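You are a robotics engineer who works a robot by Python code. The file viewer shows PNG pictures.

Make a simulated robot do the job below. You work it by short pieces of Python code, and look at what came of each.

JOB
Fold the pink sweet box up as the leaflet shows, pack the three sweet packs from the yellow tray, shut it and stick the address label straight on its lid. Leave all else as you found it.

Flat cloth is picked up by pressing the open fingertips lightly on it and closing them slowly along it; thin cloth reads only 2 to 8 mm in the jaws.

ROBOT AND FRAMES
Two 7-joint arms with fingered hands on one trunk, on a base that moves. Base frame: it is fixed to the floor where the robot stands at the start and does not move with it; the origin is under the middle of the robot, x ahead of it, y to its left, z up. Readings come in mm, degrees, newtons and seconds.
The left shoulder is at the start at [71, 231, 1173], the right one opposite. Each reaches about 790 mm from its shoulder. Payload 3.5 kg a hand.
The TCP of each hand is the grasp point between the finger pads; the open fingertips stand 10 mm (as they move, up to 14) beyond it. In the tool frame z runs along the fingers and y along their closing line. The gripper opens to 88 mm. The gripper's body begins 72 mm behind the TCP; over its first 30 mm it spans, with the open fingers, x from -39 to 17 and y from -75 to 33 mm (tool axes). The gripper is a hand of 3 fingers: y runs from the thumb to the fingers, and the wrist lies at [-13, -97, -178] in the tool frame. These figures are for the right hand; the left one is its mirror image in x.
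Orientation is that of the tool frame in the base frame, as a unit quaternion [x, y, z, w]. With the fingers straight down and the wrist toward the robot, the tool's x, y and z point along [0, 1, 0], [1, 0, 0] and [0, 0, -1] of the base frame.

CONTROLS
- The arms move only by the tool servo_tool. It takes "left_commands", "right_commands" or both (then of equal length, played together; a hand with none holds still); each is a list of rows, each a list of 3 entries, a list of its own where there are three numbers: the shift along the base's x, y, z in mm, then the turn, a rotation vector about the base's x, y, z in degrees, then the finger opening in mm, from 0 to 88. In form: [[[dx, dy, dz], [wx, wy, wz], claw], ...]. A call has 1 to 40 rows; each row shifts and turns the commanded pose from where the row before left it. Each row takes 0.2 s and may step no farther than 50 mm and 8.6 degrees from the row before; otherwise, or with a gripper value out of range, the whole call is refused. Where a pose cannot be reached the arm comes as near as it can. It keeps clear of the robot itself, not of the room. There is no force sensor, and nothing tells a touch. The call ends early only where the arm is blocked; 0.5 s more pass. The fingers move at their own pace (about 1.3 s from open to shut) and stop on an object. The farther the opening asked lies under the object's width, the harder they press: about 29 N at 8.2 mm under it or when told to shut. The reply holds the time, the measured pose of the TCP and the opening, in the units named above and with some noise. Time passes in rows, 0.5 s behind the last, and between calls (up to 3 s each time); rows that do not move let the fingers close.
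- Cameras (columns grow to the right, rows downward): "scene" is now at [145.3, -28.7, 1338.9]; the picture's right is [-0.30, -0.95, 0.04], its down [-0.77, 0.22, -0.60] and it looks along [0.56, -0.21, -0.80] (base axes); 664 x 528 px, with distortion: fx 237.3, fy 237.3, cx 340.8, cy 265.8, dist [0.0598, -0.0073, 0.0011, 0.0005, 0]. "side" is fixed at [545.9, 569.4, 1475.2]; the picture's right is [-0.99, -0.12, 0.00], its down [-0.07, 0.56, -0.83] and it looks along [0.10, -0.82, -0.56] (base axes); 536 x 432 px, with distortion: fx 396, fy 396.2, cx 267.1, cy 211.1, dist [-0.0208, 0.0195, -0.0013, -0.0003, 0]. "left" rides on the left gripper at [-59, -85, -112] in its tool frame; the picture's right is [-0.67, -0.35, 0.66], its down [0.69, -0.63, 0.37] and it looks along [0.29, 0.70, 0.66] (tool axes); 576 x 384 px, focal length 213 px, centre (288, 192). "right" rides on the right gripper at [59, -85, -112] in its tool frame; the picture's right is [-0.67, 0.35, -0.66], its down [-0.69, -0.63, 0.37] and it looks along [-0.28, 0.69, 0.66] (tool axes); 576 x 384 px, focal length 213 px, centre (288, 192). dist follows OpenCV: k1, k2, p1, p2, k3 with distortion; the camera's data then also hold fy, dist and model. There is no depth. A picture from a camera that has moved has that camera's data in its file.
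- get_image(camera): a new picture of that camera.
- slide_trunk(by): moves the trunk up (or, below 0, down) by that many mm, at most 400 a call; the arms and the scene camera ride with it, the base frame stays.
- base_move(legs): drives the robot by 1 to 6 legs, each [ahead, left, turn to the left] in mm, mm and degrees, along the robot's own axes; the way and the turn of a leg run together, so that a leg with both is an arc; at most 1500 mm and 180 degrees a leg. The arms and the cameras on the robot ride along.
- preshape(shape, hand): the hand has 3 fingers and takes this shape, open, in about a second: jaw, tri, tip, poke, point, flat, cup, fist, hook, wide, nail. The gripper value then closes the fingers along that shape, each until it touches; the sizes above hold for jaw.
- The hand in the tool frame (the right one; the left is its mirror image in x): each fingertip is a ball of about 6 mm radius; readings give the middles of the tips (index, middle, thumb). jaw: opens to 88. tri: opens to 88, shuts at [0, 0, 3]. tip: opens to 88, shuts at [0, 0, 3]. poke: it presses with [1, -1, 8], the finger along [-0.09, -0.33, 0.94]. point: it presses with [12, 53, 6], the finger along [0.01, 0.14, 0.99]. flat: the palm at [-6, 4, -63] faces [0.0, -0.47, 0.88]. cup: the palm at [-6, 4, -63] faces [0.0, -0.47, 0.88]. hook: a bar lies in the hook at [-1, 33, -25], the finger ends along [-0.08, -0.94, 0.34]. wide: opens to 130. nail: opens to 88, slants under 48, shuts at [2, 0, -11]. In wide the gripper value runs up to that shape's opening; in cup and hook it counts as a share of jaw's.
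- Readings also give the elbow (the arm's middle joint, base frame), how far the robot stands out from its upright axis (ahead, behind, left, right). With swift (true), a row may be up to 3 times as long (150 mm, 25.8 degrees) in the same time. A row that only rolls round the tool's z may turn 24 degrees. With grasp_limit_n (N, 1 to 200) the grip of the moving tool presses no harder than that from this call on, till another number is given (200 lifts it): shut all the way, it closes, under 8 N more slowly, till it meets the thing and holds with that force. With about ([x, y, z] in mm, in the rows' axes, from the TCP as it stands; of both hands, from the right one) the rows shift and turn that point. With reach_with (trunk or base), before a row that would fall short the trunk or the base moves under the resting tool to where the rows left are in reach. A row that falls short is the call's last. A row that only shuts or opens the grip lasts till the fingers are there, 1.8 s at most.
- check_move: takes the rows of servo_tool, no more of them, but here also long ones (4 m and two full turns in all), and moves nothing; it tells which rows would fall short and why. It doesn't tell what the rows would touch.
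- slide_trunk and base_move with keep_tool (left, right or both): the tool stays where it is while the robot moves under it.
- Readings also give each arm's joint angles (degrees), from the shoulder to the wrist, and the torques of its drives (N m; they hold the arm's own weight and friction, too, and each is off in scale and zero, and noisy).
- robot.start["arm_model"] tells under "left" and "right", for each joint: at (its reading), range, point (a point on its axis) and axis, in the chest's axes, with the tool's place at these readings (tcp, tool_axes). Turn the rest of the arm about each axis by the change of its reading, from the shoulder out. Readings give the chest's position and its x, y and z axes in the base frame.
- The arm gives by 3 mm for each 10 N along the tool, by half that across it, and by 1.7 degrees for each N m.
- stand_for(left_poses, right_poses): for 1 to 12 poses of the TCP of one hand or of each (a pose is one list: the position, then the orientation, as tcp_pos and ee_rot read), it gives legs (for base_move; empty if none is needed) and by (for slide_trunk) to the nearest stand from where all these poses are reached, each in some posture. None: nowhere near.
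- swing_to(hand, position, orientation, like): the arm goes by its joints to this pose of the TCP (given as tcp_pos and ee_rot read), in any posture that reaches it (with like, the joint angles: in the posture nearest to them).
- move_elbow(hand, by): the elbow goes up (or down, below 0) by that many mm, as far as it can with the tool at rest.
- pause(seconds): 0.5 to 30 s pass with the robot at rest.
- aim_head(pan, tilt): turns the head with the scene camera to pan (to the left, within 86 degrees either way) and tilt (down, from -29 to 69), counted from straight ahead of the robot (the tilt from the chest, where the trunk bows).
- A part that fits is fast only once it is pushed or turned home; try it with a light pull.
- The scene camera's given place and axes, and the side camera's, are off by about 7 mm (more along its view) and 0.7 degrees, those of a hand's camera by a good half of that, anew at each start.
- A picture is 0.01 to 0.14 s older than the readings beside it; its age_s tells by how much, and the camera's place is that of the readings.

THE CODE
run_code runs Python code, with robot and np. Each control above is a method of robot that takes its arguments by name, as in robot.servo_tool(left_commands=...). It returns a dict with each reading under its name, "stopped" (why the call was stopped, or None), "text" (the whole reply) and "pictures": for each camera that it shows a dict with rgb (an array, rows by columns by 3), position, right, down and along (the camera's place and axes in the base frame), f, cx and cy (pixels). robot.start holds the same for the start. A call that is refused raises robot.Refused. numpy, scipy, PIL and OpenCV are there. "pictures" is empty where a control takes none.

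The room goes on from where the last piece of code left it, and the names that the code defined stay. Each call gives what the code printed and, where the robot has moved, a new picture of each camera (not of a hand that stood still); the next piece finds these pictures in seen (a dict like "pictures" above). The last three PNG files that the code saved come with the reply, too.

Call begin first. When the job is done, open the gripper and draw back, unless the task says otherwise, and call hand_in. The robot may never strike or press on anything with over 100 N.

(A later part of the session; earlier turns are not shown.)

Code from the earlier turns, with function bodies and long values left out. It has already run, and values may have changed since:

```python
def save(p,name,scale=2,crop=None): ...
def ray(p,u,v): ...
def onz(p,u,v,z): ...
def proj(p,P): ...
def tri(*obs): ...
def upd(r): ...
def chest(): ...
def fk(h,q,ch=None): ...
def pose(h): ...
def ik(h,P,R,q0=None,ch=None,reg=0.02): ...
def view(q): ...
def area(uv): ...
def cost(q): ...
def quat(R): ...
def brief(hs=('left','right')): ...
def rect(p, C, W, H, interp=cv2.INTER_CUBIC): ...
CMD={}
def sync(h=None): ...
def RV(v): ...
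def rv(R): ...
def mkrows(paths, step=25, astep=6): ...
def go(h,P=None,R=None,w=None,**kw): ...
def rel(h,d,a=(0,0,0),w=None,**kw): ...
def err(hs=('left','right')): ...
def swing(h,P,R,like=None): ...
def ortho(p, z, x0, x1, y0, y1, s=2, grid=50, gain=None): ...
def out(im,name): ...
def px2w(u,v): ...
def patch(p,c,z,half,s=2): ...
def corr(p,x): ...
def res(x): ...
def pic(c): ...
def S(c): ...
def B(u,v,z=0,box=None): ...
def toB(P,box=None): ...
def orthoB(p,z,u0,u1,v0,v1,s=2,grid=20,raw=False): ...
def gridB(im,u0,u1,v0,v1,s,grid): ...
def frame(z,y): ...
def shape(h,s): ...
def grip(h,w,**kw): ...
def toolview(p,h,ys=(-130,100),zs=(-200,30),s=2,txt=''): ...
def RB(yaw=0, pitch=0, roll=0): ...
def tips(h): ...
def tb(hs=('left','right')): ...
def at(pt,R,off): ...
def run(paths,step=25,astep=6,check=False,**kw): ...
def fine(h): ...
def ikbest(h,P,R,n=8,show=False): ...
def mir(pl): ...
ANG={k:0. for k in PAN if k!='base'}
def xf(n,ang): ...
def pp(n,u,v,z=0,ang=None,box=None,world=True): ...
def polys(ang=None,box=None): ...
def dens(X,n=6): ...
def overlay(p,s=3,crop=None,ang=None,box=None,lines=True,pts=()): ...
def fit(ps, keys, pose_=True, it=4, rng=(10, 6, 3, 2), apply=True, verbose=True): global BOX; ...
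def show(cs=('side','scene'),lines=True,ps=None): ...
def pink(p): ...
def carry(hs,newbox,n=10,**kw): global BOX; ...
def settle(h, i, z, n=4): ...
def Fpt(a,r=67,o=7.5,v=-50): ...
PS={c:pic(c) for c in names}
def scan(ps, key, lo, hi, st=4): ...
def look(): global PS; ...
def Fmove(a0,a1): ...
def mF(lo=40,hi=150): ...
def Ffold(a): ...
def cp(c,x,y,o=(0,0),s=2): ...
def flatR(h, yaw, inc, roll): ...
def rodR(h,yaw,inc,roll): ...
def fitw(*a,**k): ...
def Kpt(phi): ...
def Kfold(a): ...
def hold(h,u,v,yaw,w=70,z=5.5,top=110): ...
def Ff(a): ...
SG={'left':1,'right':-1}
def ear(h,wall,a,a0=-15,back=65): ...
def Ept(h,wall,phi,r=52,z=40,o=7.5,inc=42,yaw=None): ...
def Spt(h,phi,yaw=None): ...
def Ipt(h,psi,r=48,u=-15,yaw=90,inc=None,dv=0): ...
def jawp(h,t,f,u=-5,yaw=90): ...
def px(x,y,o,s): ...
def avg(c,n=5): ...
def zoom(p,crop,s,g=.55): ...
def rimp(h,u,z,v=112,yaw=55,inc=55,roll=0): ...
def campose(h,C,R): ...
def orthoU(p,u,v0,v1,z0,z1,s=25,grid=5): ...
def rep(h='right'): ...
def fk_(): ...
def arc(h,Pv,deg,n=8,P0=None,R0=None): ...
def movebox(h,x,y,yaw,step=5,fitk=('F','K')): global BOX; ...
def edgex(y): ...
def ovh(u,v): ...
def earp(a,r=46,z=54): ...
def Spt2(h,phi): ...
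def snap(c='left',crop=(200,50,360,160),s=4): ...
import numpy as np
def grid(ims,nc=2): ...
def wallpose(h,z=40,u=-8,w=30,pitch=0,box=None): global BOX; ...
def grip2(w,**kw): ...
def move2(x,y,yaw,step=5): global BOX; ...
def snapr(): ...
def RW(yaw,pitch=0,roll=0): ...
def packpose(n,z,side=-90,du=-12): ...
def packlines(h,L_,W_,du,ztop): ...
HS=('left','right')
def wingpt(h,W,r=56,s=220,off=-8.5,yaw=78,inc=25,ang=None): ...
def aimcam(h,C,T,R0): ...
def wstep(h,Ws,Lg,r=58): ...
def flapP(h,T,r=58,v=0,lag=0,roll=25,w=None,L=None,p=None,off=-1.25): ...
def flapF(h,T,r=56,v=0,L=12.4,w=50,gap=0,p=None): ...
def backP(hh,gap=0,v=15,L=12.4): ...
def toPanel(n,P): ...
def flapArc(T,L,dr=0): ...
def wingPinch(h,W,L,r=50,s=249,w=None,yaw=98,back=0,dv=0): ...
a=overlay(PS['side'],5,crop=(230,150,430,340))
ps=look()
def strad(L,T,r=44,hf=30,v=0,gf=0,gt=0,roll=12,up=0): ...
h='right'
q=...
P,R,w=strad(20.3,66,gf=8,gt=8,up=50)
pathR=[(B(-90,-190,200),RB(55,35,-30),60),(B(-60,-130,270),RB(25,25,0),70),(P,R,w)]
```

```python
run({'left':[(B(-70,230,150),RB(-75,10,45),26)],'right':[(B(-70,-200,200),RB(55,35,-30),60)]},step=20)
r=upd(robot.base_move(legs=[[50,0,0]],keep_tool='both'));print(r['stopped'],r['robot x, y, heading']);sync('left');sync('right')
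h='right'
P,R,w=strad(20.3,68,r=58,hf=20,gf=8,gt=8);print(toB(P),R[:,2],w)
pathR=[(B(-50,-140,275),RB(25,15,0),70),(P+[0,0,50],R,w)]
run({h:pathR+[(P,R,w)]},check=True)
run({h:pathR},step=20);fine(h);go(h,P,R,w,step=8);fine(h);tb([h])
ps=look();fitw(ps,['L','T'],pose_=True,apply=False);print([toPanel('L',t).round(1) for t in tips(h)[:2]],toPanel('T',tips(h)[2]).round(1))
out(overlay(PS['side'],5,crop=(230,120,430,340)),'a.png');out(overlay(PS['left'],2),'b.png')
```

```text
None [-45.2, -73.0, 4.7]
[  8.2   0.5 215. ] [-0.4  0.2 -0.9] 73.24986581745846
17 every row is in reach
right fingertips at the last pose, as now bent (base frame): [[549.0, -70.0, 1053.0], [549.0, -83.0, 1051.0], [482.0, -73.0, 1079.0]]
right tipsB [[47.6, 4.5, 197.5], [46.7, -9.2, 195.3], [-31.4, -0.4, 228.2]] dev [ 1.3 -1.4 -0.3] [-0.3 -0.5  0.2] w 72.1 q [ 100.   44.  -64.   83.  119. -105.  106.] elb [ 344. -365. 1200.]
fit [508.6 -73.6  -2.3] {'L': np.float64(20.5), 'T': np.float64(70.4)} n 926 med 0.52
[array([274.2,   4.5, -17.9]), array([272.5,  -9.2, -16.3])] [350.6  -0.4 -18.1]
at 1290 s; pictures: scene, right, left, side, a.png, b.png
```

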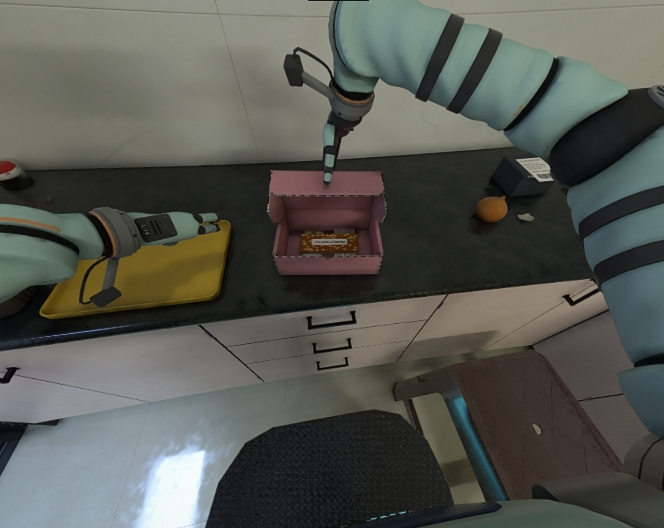

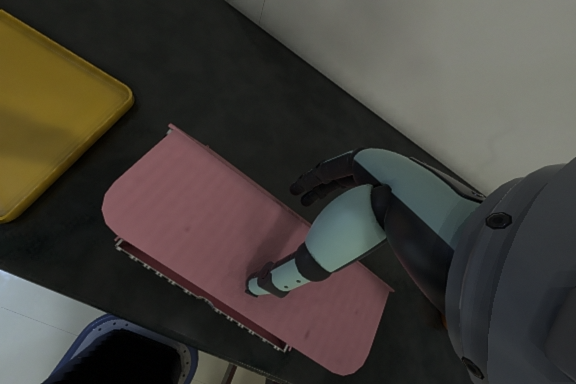

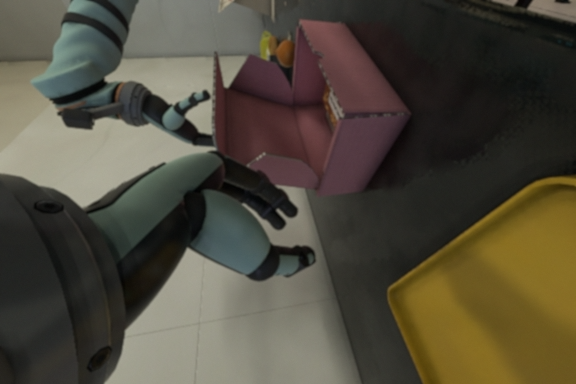

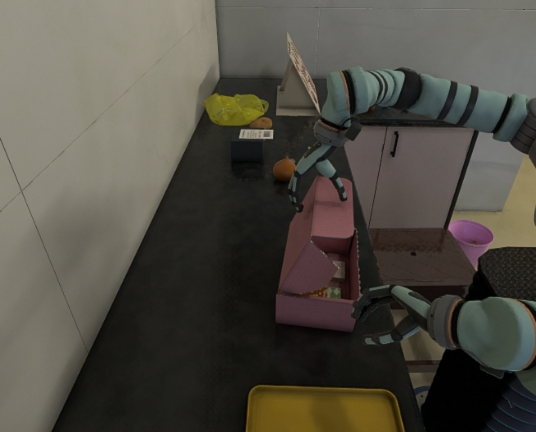

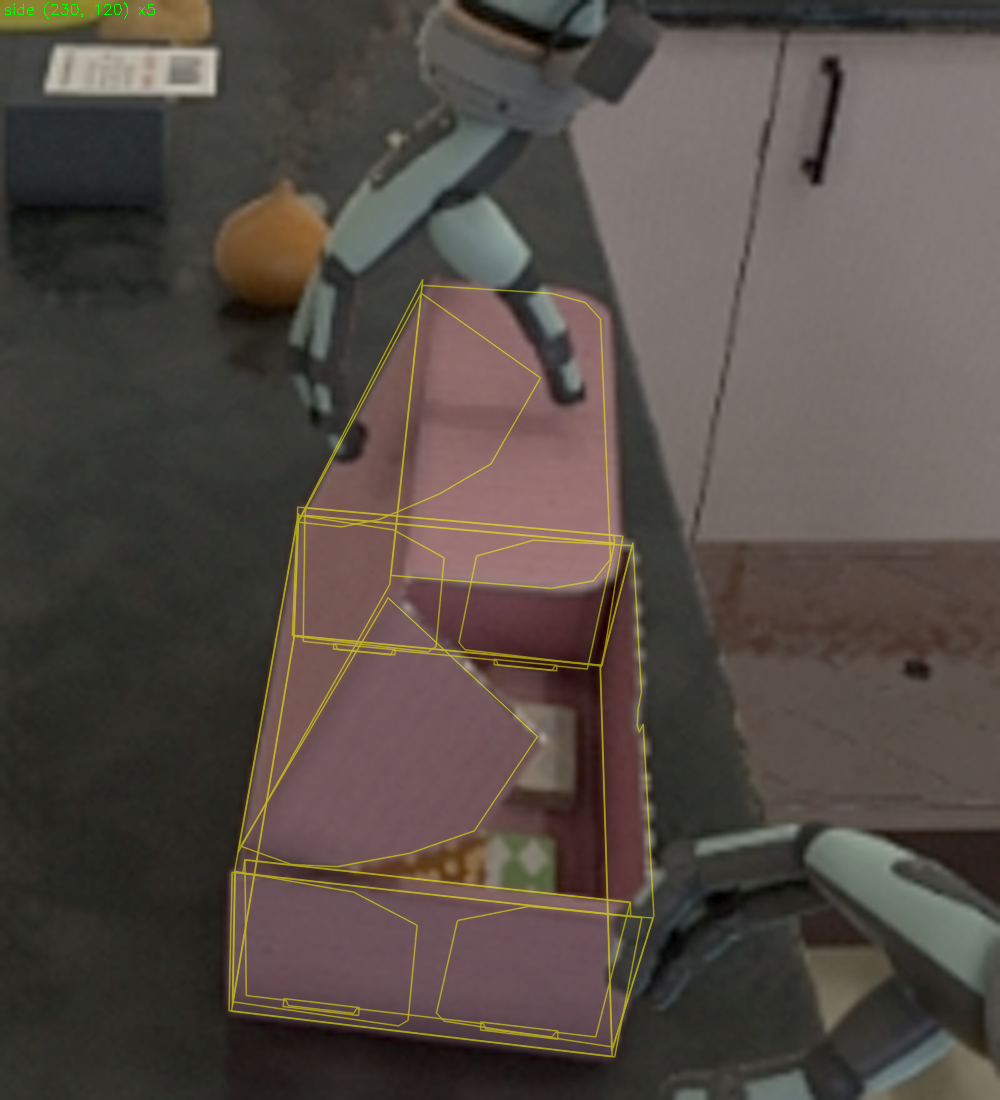

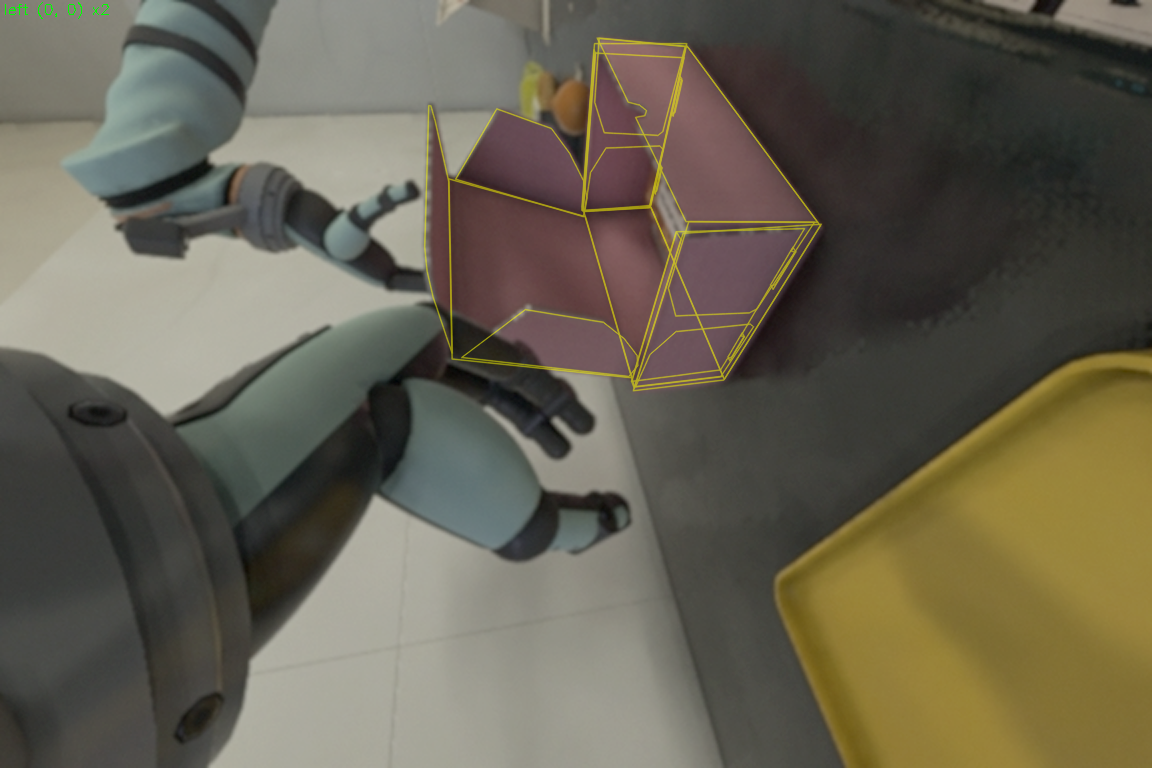

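```python
h='right'
seq=[(21,70,58,20),(25,77,57,21),(29,84,56,22),(33,90,55,23),(38,96,53,25),(43,100,51,27)]
run({h:[strad(L,T,r=r_,hf=hf) for L,T,r_,hf in seq]},step=3,astep=3);tb([h])
ps=look();ANG.update(L=42,T=98,Wl=87,Wr=87);fitw(ps,['L','T'],pose_=False);fit(ps,['F','K','L','T'],pose_=True,apply=False);print([toPanel('L',t).round(1) for t in tips(h)[:2]],toPanel('T',tips(h)[2]).round(1))
out(overlay(PS['side'],5,crop=(230,120,430,340)),'a.png');out(overlay(PS['left'],4,crop=(170,0,440,220)),'b.png')
```

```text
right tipsB [[-2.0, 6.7, 168.0], [-1.6, -7.7, 166.2], [-64.6, 1.7, 147.4]] dev [-2.9  0.   1.4] [ 0.3 -0.   0.1] w 52.3 q [  90.   50.  -72.  124.   66. -106.  138.] elb [ 334. -405. 1155.]
fit [508.9 -73.8  -2. ] {'L': np.float64(41.6), 'T': np.float64(93.7)} n 798 med 0.64
fit [509.3 -73.8  -2.4] {'F': np.float64(85.2), 'K': np.float64(90.0), 'L': np.float64(41.5), 'T': np.float64(93.5)} n 805 med 0.54
[array([270.3,   6.7,  -4.9]), array([268.7,  -7.7,  -4. ])] [350.4   1.7  -6.9]
at 1296 s; pictures: scene, right, side, a.png, b.png
```

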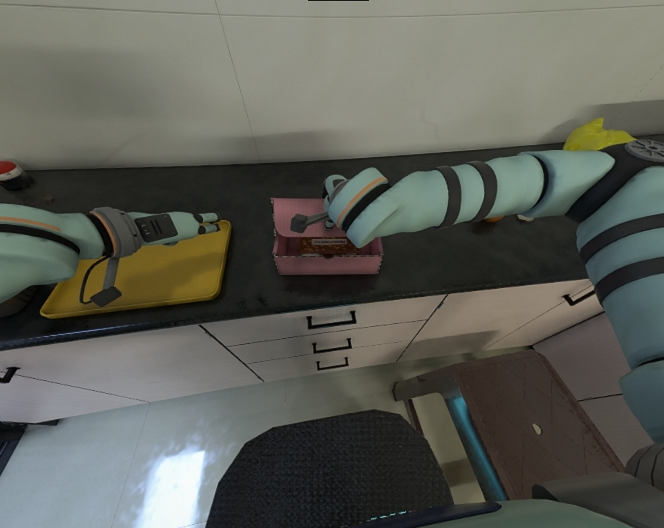

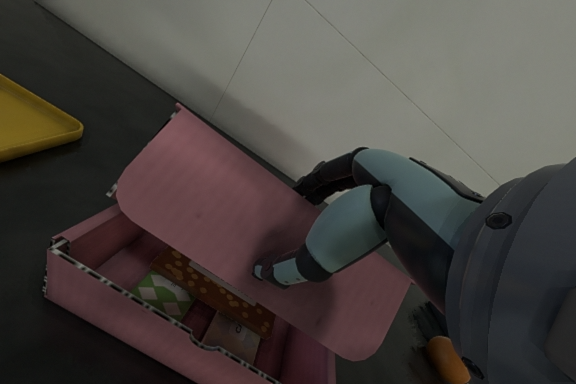

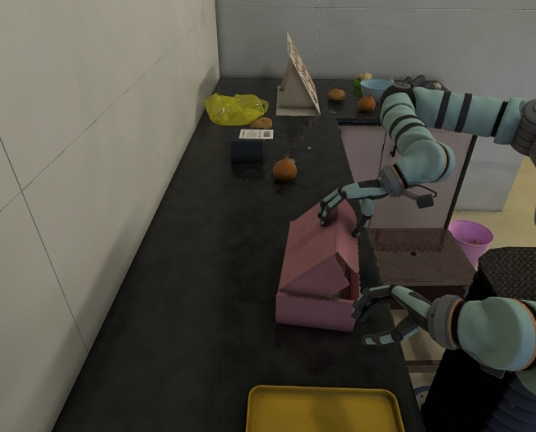

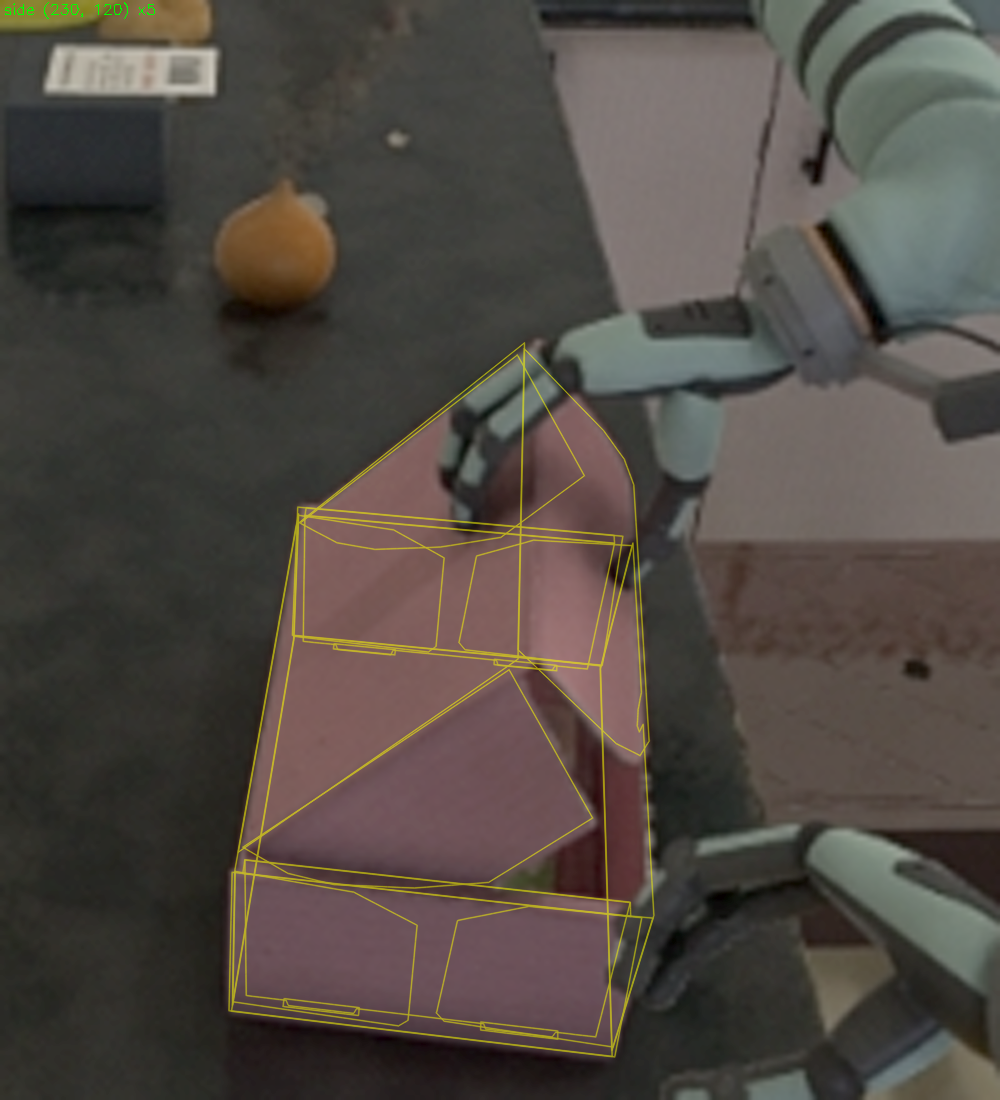

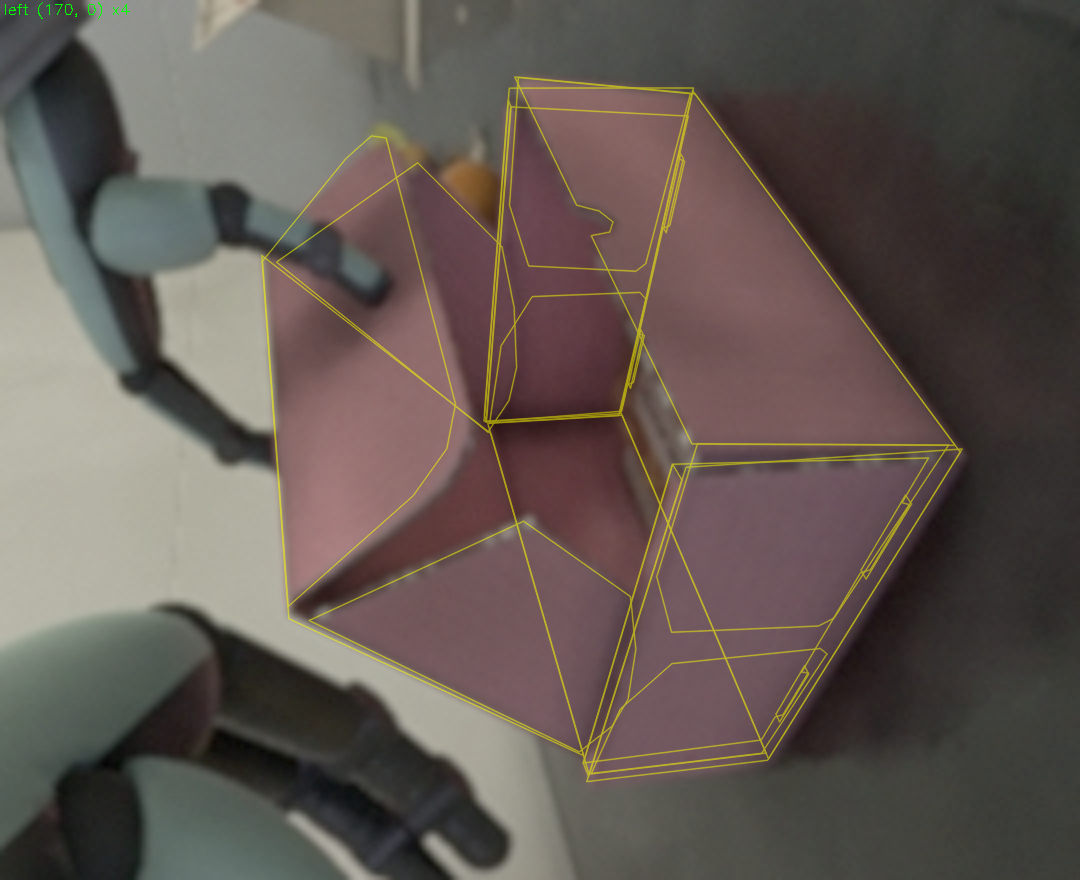

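```python
h='right'
BOX=[509.1,-73.8,-2.2];ANG['K']=90
def sb(L,T,r_,hf,bu=2,**kw):
    P,R,w=strad(L,T,r=r_,hf=hf,**kw);return (P+B(bu,0,0)-B(0,0,0),R,w)
run({h:[sb(47,103,49,28),sb(51,105,47,29),sb(55,105,46,30)]},step=3,astep=3);tb([h])
ps=look();ANG.update(L=54,T=104,Wl=88,Wr=88);fitw(ps,['L'],pose_=False);fit(ps,['F','K','L'],pose_=True,apply=False);print([toPanel('L',t).round(1) for t in tips(h)[:2]],toPanel('T',tips(h)[2]).round(1))
print('tip',pp('T',368,0,-2.5,world=False),'F top',pp('F',-152,50,0,world=False))
out(overlay(PS['side'],6,crop=(250,180,400,340)),'a.png');out(overlay(PS['left'],4,crop=(170,0,440,220)),'b.png');out(overlay(PS['right'],2),'c.png')
```

```text
right tipsB [[-14.3, 4.8, 151.2], [-11.8, -8.6, 149.5], [-67.7, -0.2, 120.5]] dev [-0.9 -0.9  4.1] [-0.1 -0.2 -0. ] w 50.2 q [  84.   46.  -78.  128.   52. -115.  146.] elb [ 334. -397. 1124.]
fit [509.1 -73.8  -2.2] {'L': np.float64(52.2)} n 808 med 0.67
fit [508.2 -73.4  -2.3] {'F': np.float64(86.3), 'K': np.float64(88.6), 'L': np.float64(53.7)} n 802 med 0.53
[array([266.7,   4.8,  -6.8]), array([263.6,  -8.6,  -7. ])] [344.6  -0.2  -9.6]
tip [-70.6   0.   96.3] F top [-79.6  50.   75.9]
at 1298 s; pictures: scene, right, side, a.png, b.png, c.png
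```

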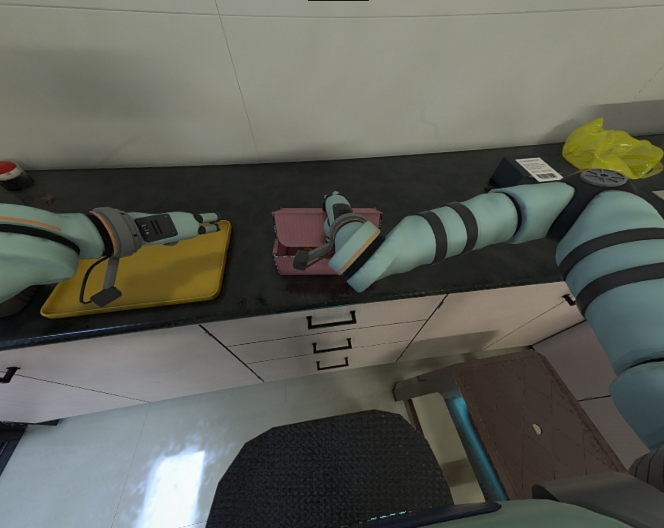

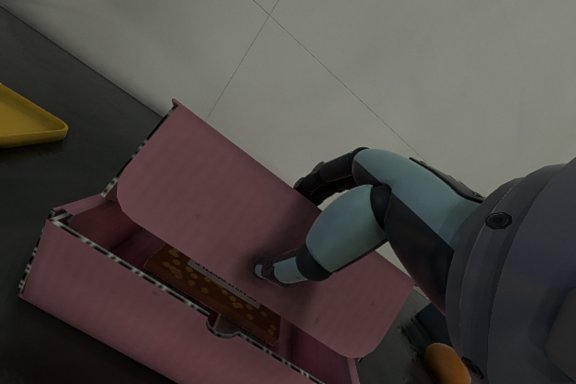

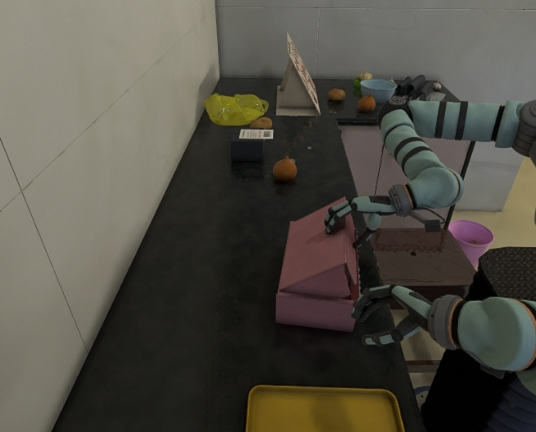

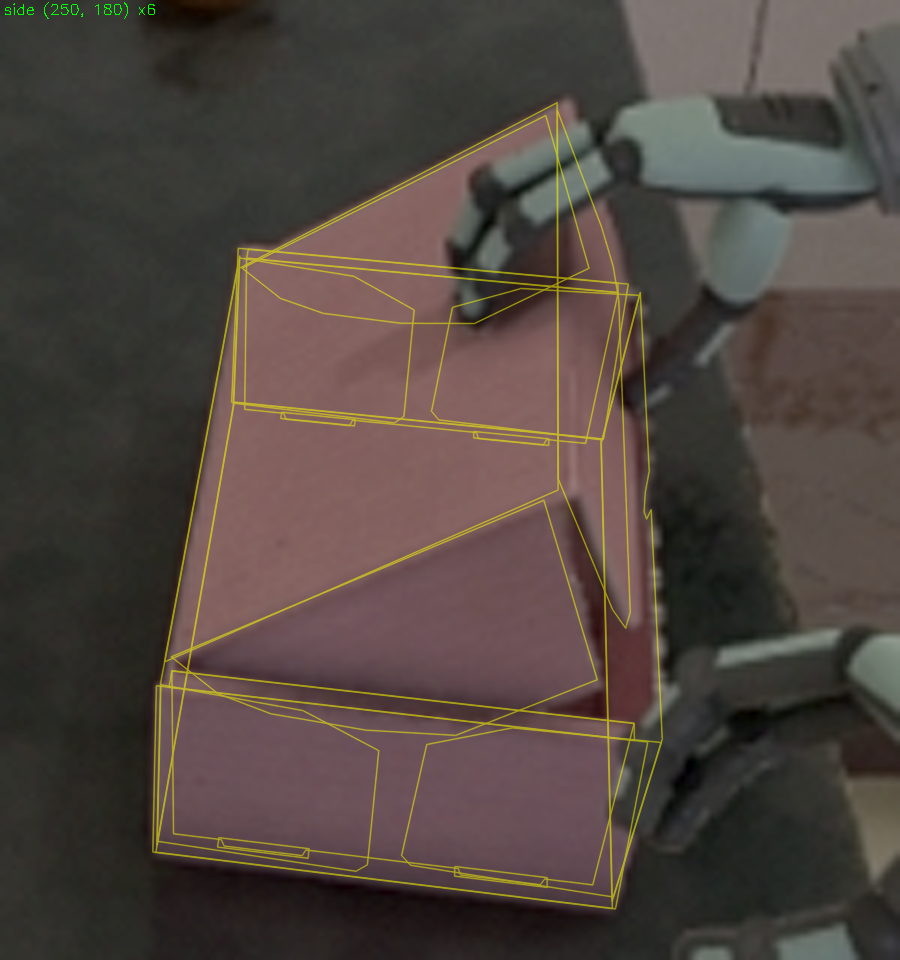

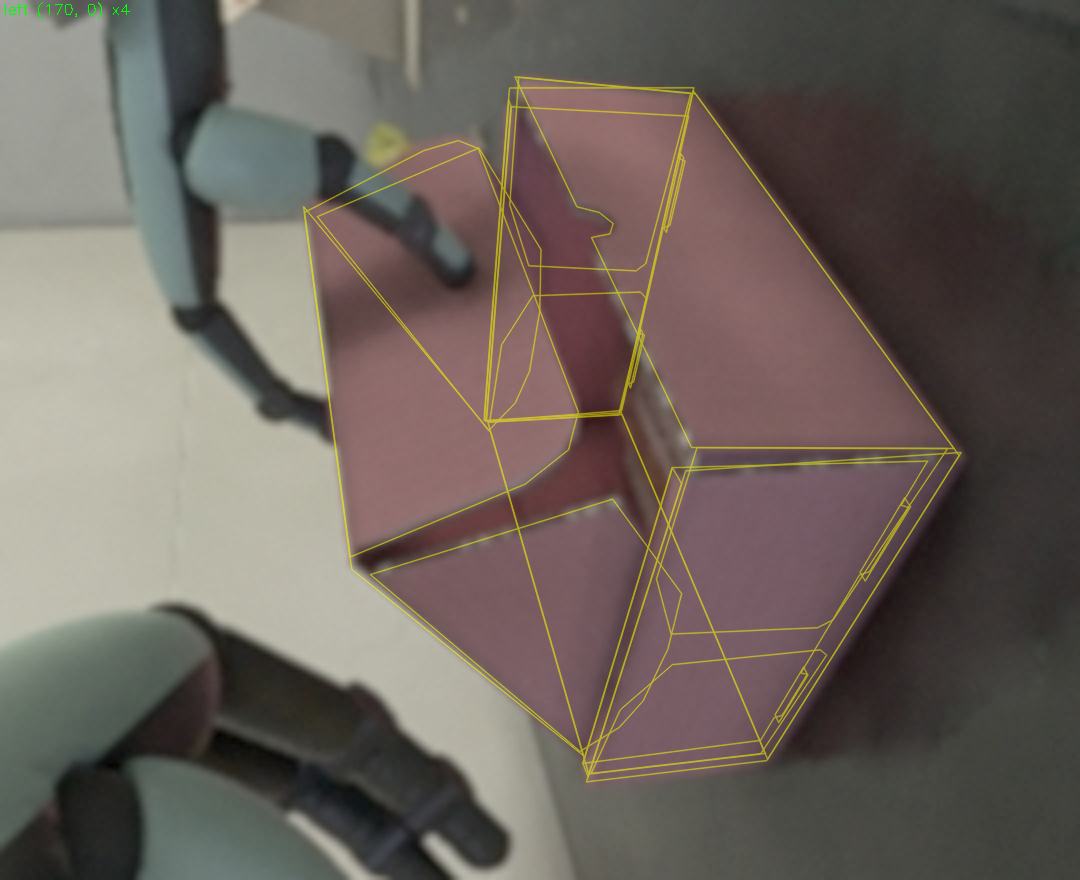

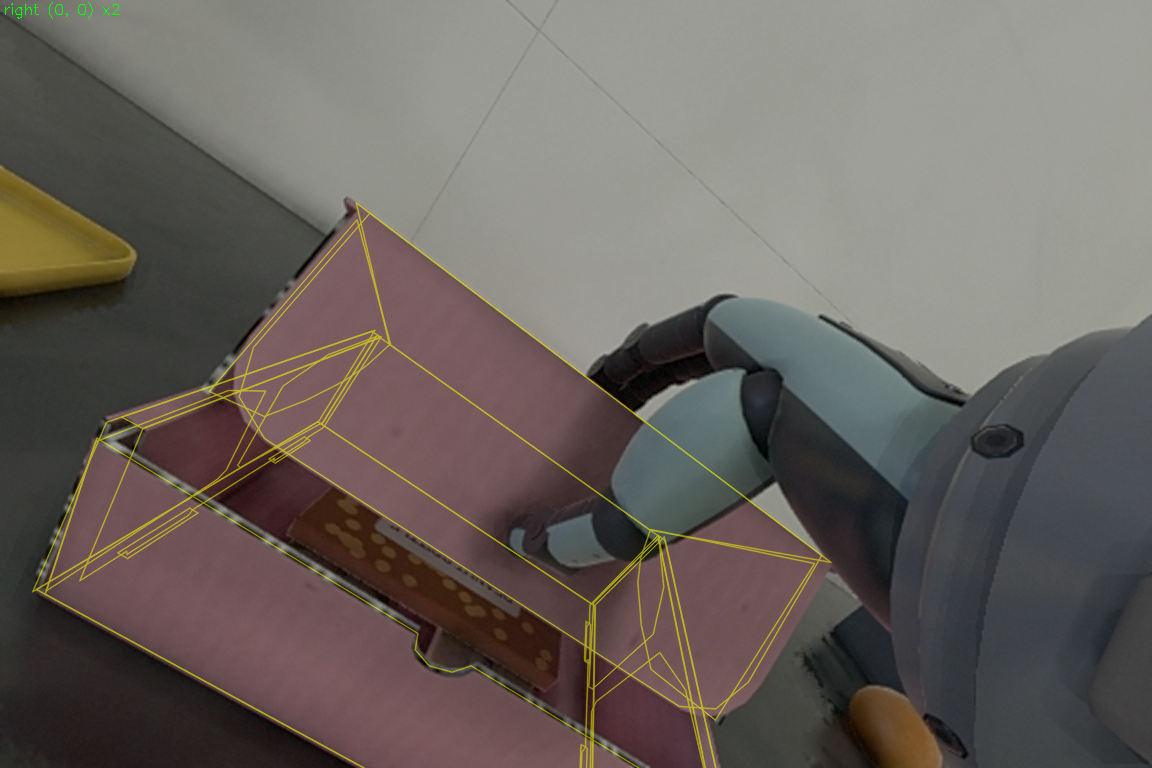

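```python
h='right'
seq=[(59,104,44,32),(63,103,41,34),(67,102,38,37),(71,101,35,40)]
for L,T,r_,hf in seq: print(pp('T',294+r_,0,-9,ang={'L':L,'T':T},world=False).round(0),pp('T',368,0,-2.5,ang={'L':L,'T':T},world=False).round(0))
run({h:[sb(*s) for s in seq]},step=3,astep=3);tb([h])
ps=look();ANG.update(L=68,T=100);fitw(ps,['L'],pose_=False);fit(ps,['F','K','L'],pose_=True,apply=False);print([toPanel('L',t).round(1) for t in tips(h)[:2]],toPanel('T',tips(h)[2]).round(1))
out(zoom(PS['side'],(250,180,400,340),6),'a.png');out(zoom(PS['left'],(170,0,440,220),4),'b.png');out(zoom(PS['right'],(0,0,576,384),2),'c.png')
```

```text
[-70.   0. 110.] [-72.   0.  79.]
[-72.   0. 103.] [-73.   0.  69.]
[-73.   0.  96.] [-74.   0.  59.]
[-74.   0.  89.] [-73.   0.  49.]
right tipsB [[-22.7, 5.2, 120.1], [-20.2, -8.2, 118.3], [-74.4, -0.2, 91.0]] dev [-2.3 -0.7  2.9] [-0.2 -0.9  0.2] w 47.7 q [  81.   45.  -80.  128.   48. -114.  147.] elb [ 334. -399. 1104.]
fit [509.1 -73.8  -2.2] {'L': np.float64(68.8)} n 800 med 0.78
fit [507.8 -74.1  -2.4] {'F': np.float64(89.2), 'K': np.float64(88.7), 'L': np.float64(70.1)} n 803 med 0.58
[array([256.7,   5.2,  -7.6]), array([253.8,  -8.2,  -6.8])] [332.6  -0.2  -8.3]
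at 1301 s; pictures: scene, right, side, a.png, b.png, c.png
```

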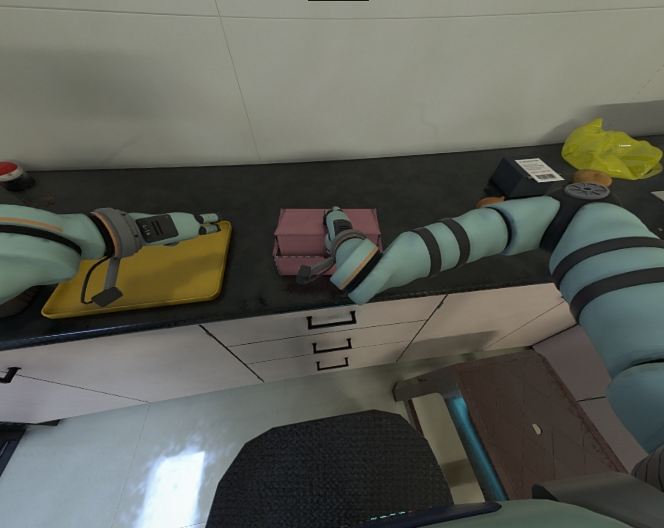

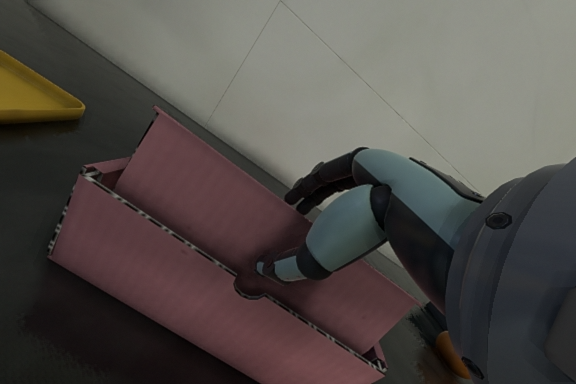

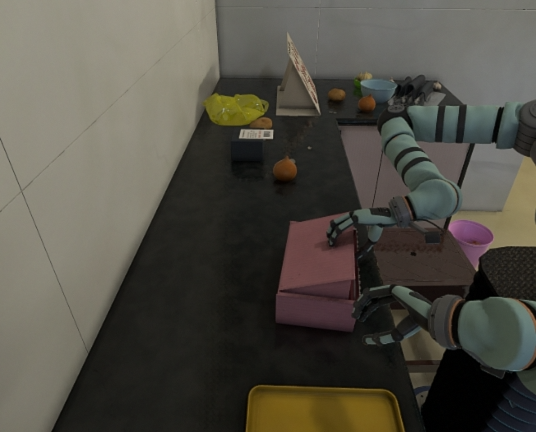

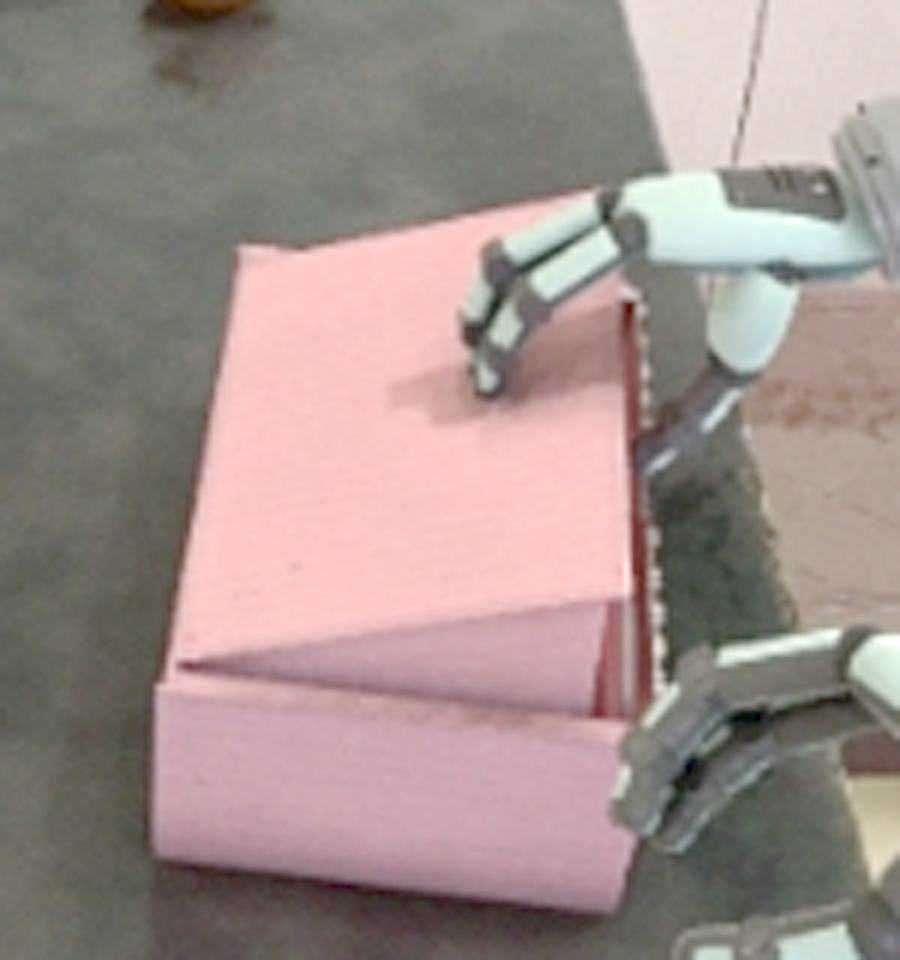

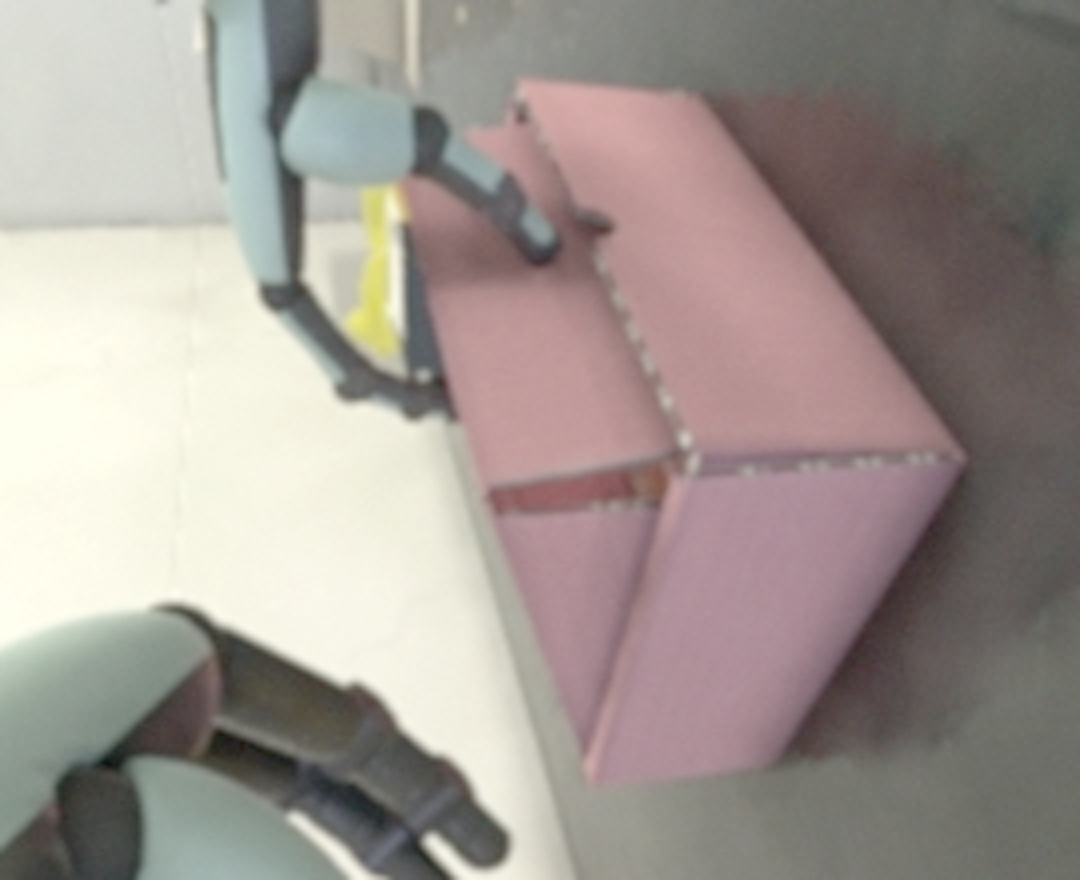

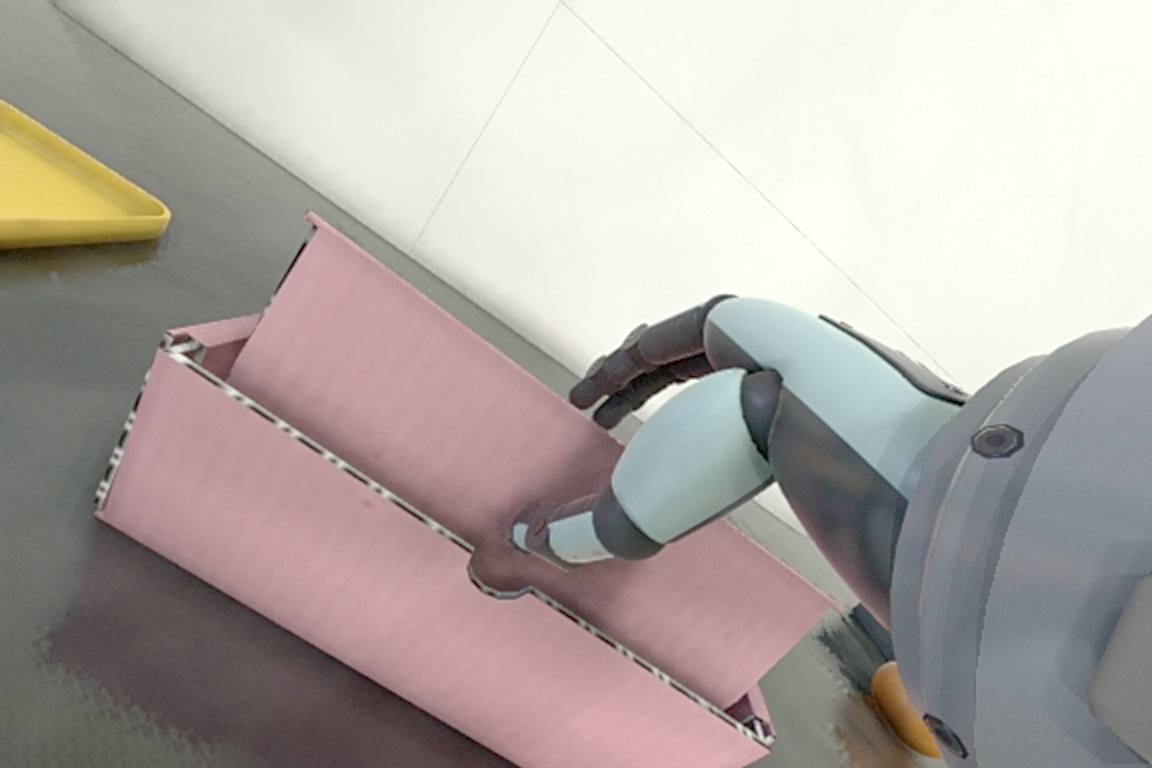

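```python
h='right'
def tf(t,f,v=0,roll=8):
    t=np.array([t[0],v,t[1]],float);f=np.array([f[0],v,f[1]],float);d=f-t;p=np.degrees(np.arctan2(d[2],d[0]));R=RB(0,p,roll)
    return (B(*((f+t)/2))-R@[-1,0,2.5],R,float(np.clip(np.linalg.norm(d)-12,0,88)))
def lidf(L,hf=40): x=pp('L',294-hf,0,-8,ang={'L':L},world=False);return (x[0]+1,x[2])
run({h:[sb(75,99,29,42),sb(78,97,23,42)]},step=3,astep=3);tb([h])
run({h:[tf((-82,90),lidf(79.5)),tf((-95,94),lidf(82)),tf((-105,98),lidf(86))]},step=3,astep=3);tb([h])
run({h:[tf((-108,100),lidf(89)),tf((-108,100),lidf(91.5))]},step=2,astep=3);tb([h])
ps=look();ANG.update(L=90,T=87);fit(ps,['F','K','L'],pose_=True,apply=False)
out(zoom(PS['side'],(250,180,400,340),6),'a.png');out(zoom(PS['left'],(220,0,440,220),4),'b.png');out(zoom(PS['right'],(0,0,576,384),2),'c.png')
```

```text
right tipsB [[-24.8, 5.1, 107.3], [-18.9, -9.0, 106.5], [-76.9, -0.5, 84.6]] dev [-1.2 -1.   2.7] [-0.3 -0.6  0.1] w 47.1 q [  82.   46.  -79.  126.   53. -110.  145.] elb [ 335. -399. 1110.]
right tipsB [[-28.9, 4.8, 90.7], [-26.7, -10.6, 90.5], [-106.2, -1.2, 98.7]] dev [-1.2 -2.3  1.7] [-0.1 -0.5  0.4] w 67.1 q [  88.   46.  -72.  116.   88. -102.  130.] elb [ 338. -394. 1143.]
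right tipsB [[-28.7, 4.3, 85.1], [-27.1, -11.0, 84.3], [-109.0, -1.3, 104.0]] dev [ 0.6 -2.   4.7] [-0.2 -1.   0.3] w 70.6 q [  88.   46.  -70.  110.   96. -100.  125.] elb [ 341. -393. 1144.]
fit [508.7 -73.7  -2.4] {'F': np.float64(86.6), 'K': np.float64(89.0), 'L': np.float64(84.7)} n 909 med 0.67
at 1305 s; pictures: scene, right, side, a.png, b.png, c.png
```

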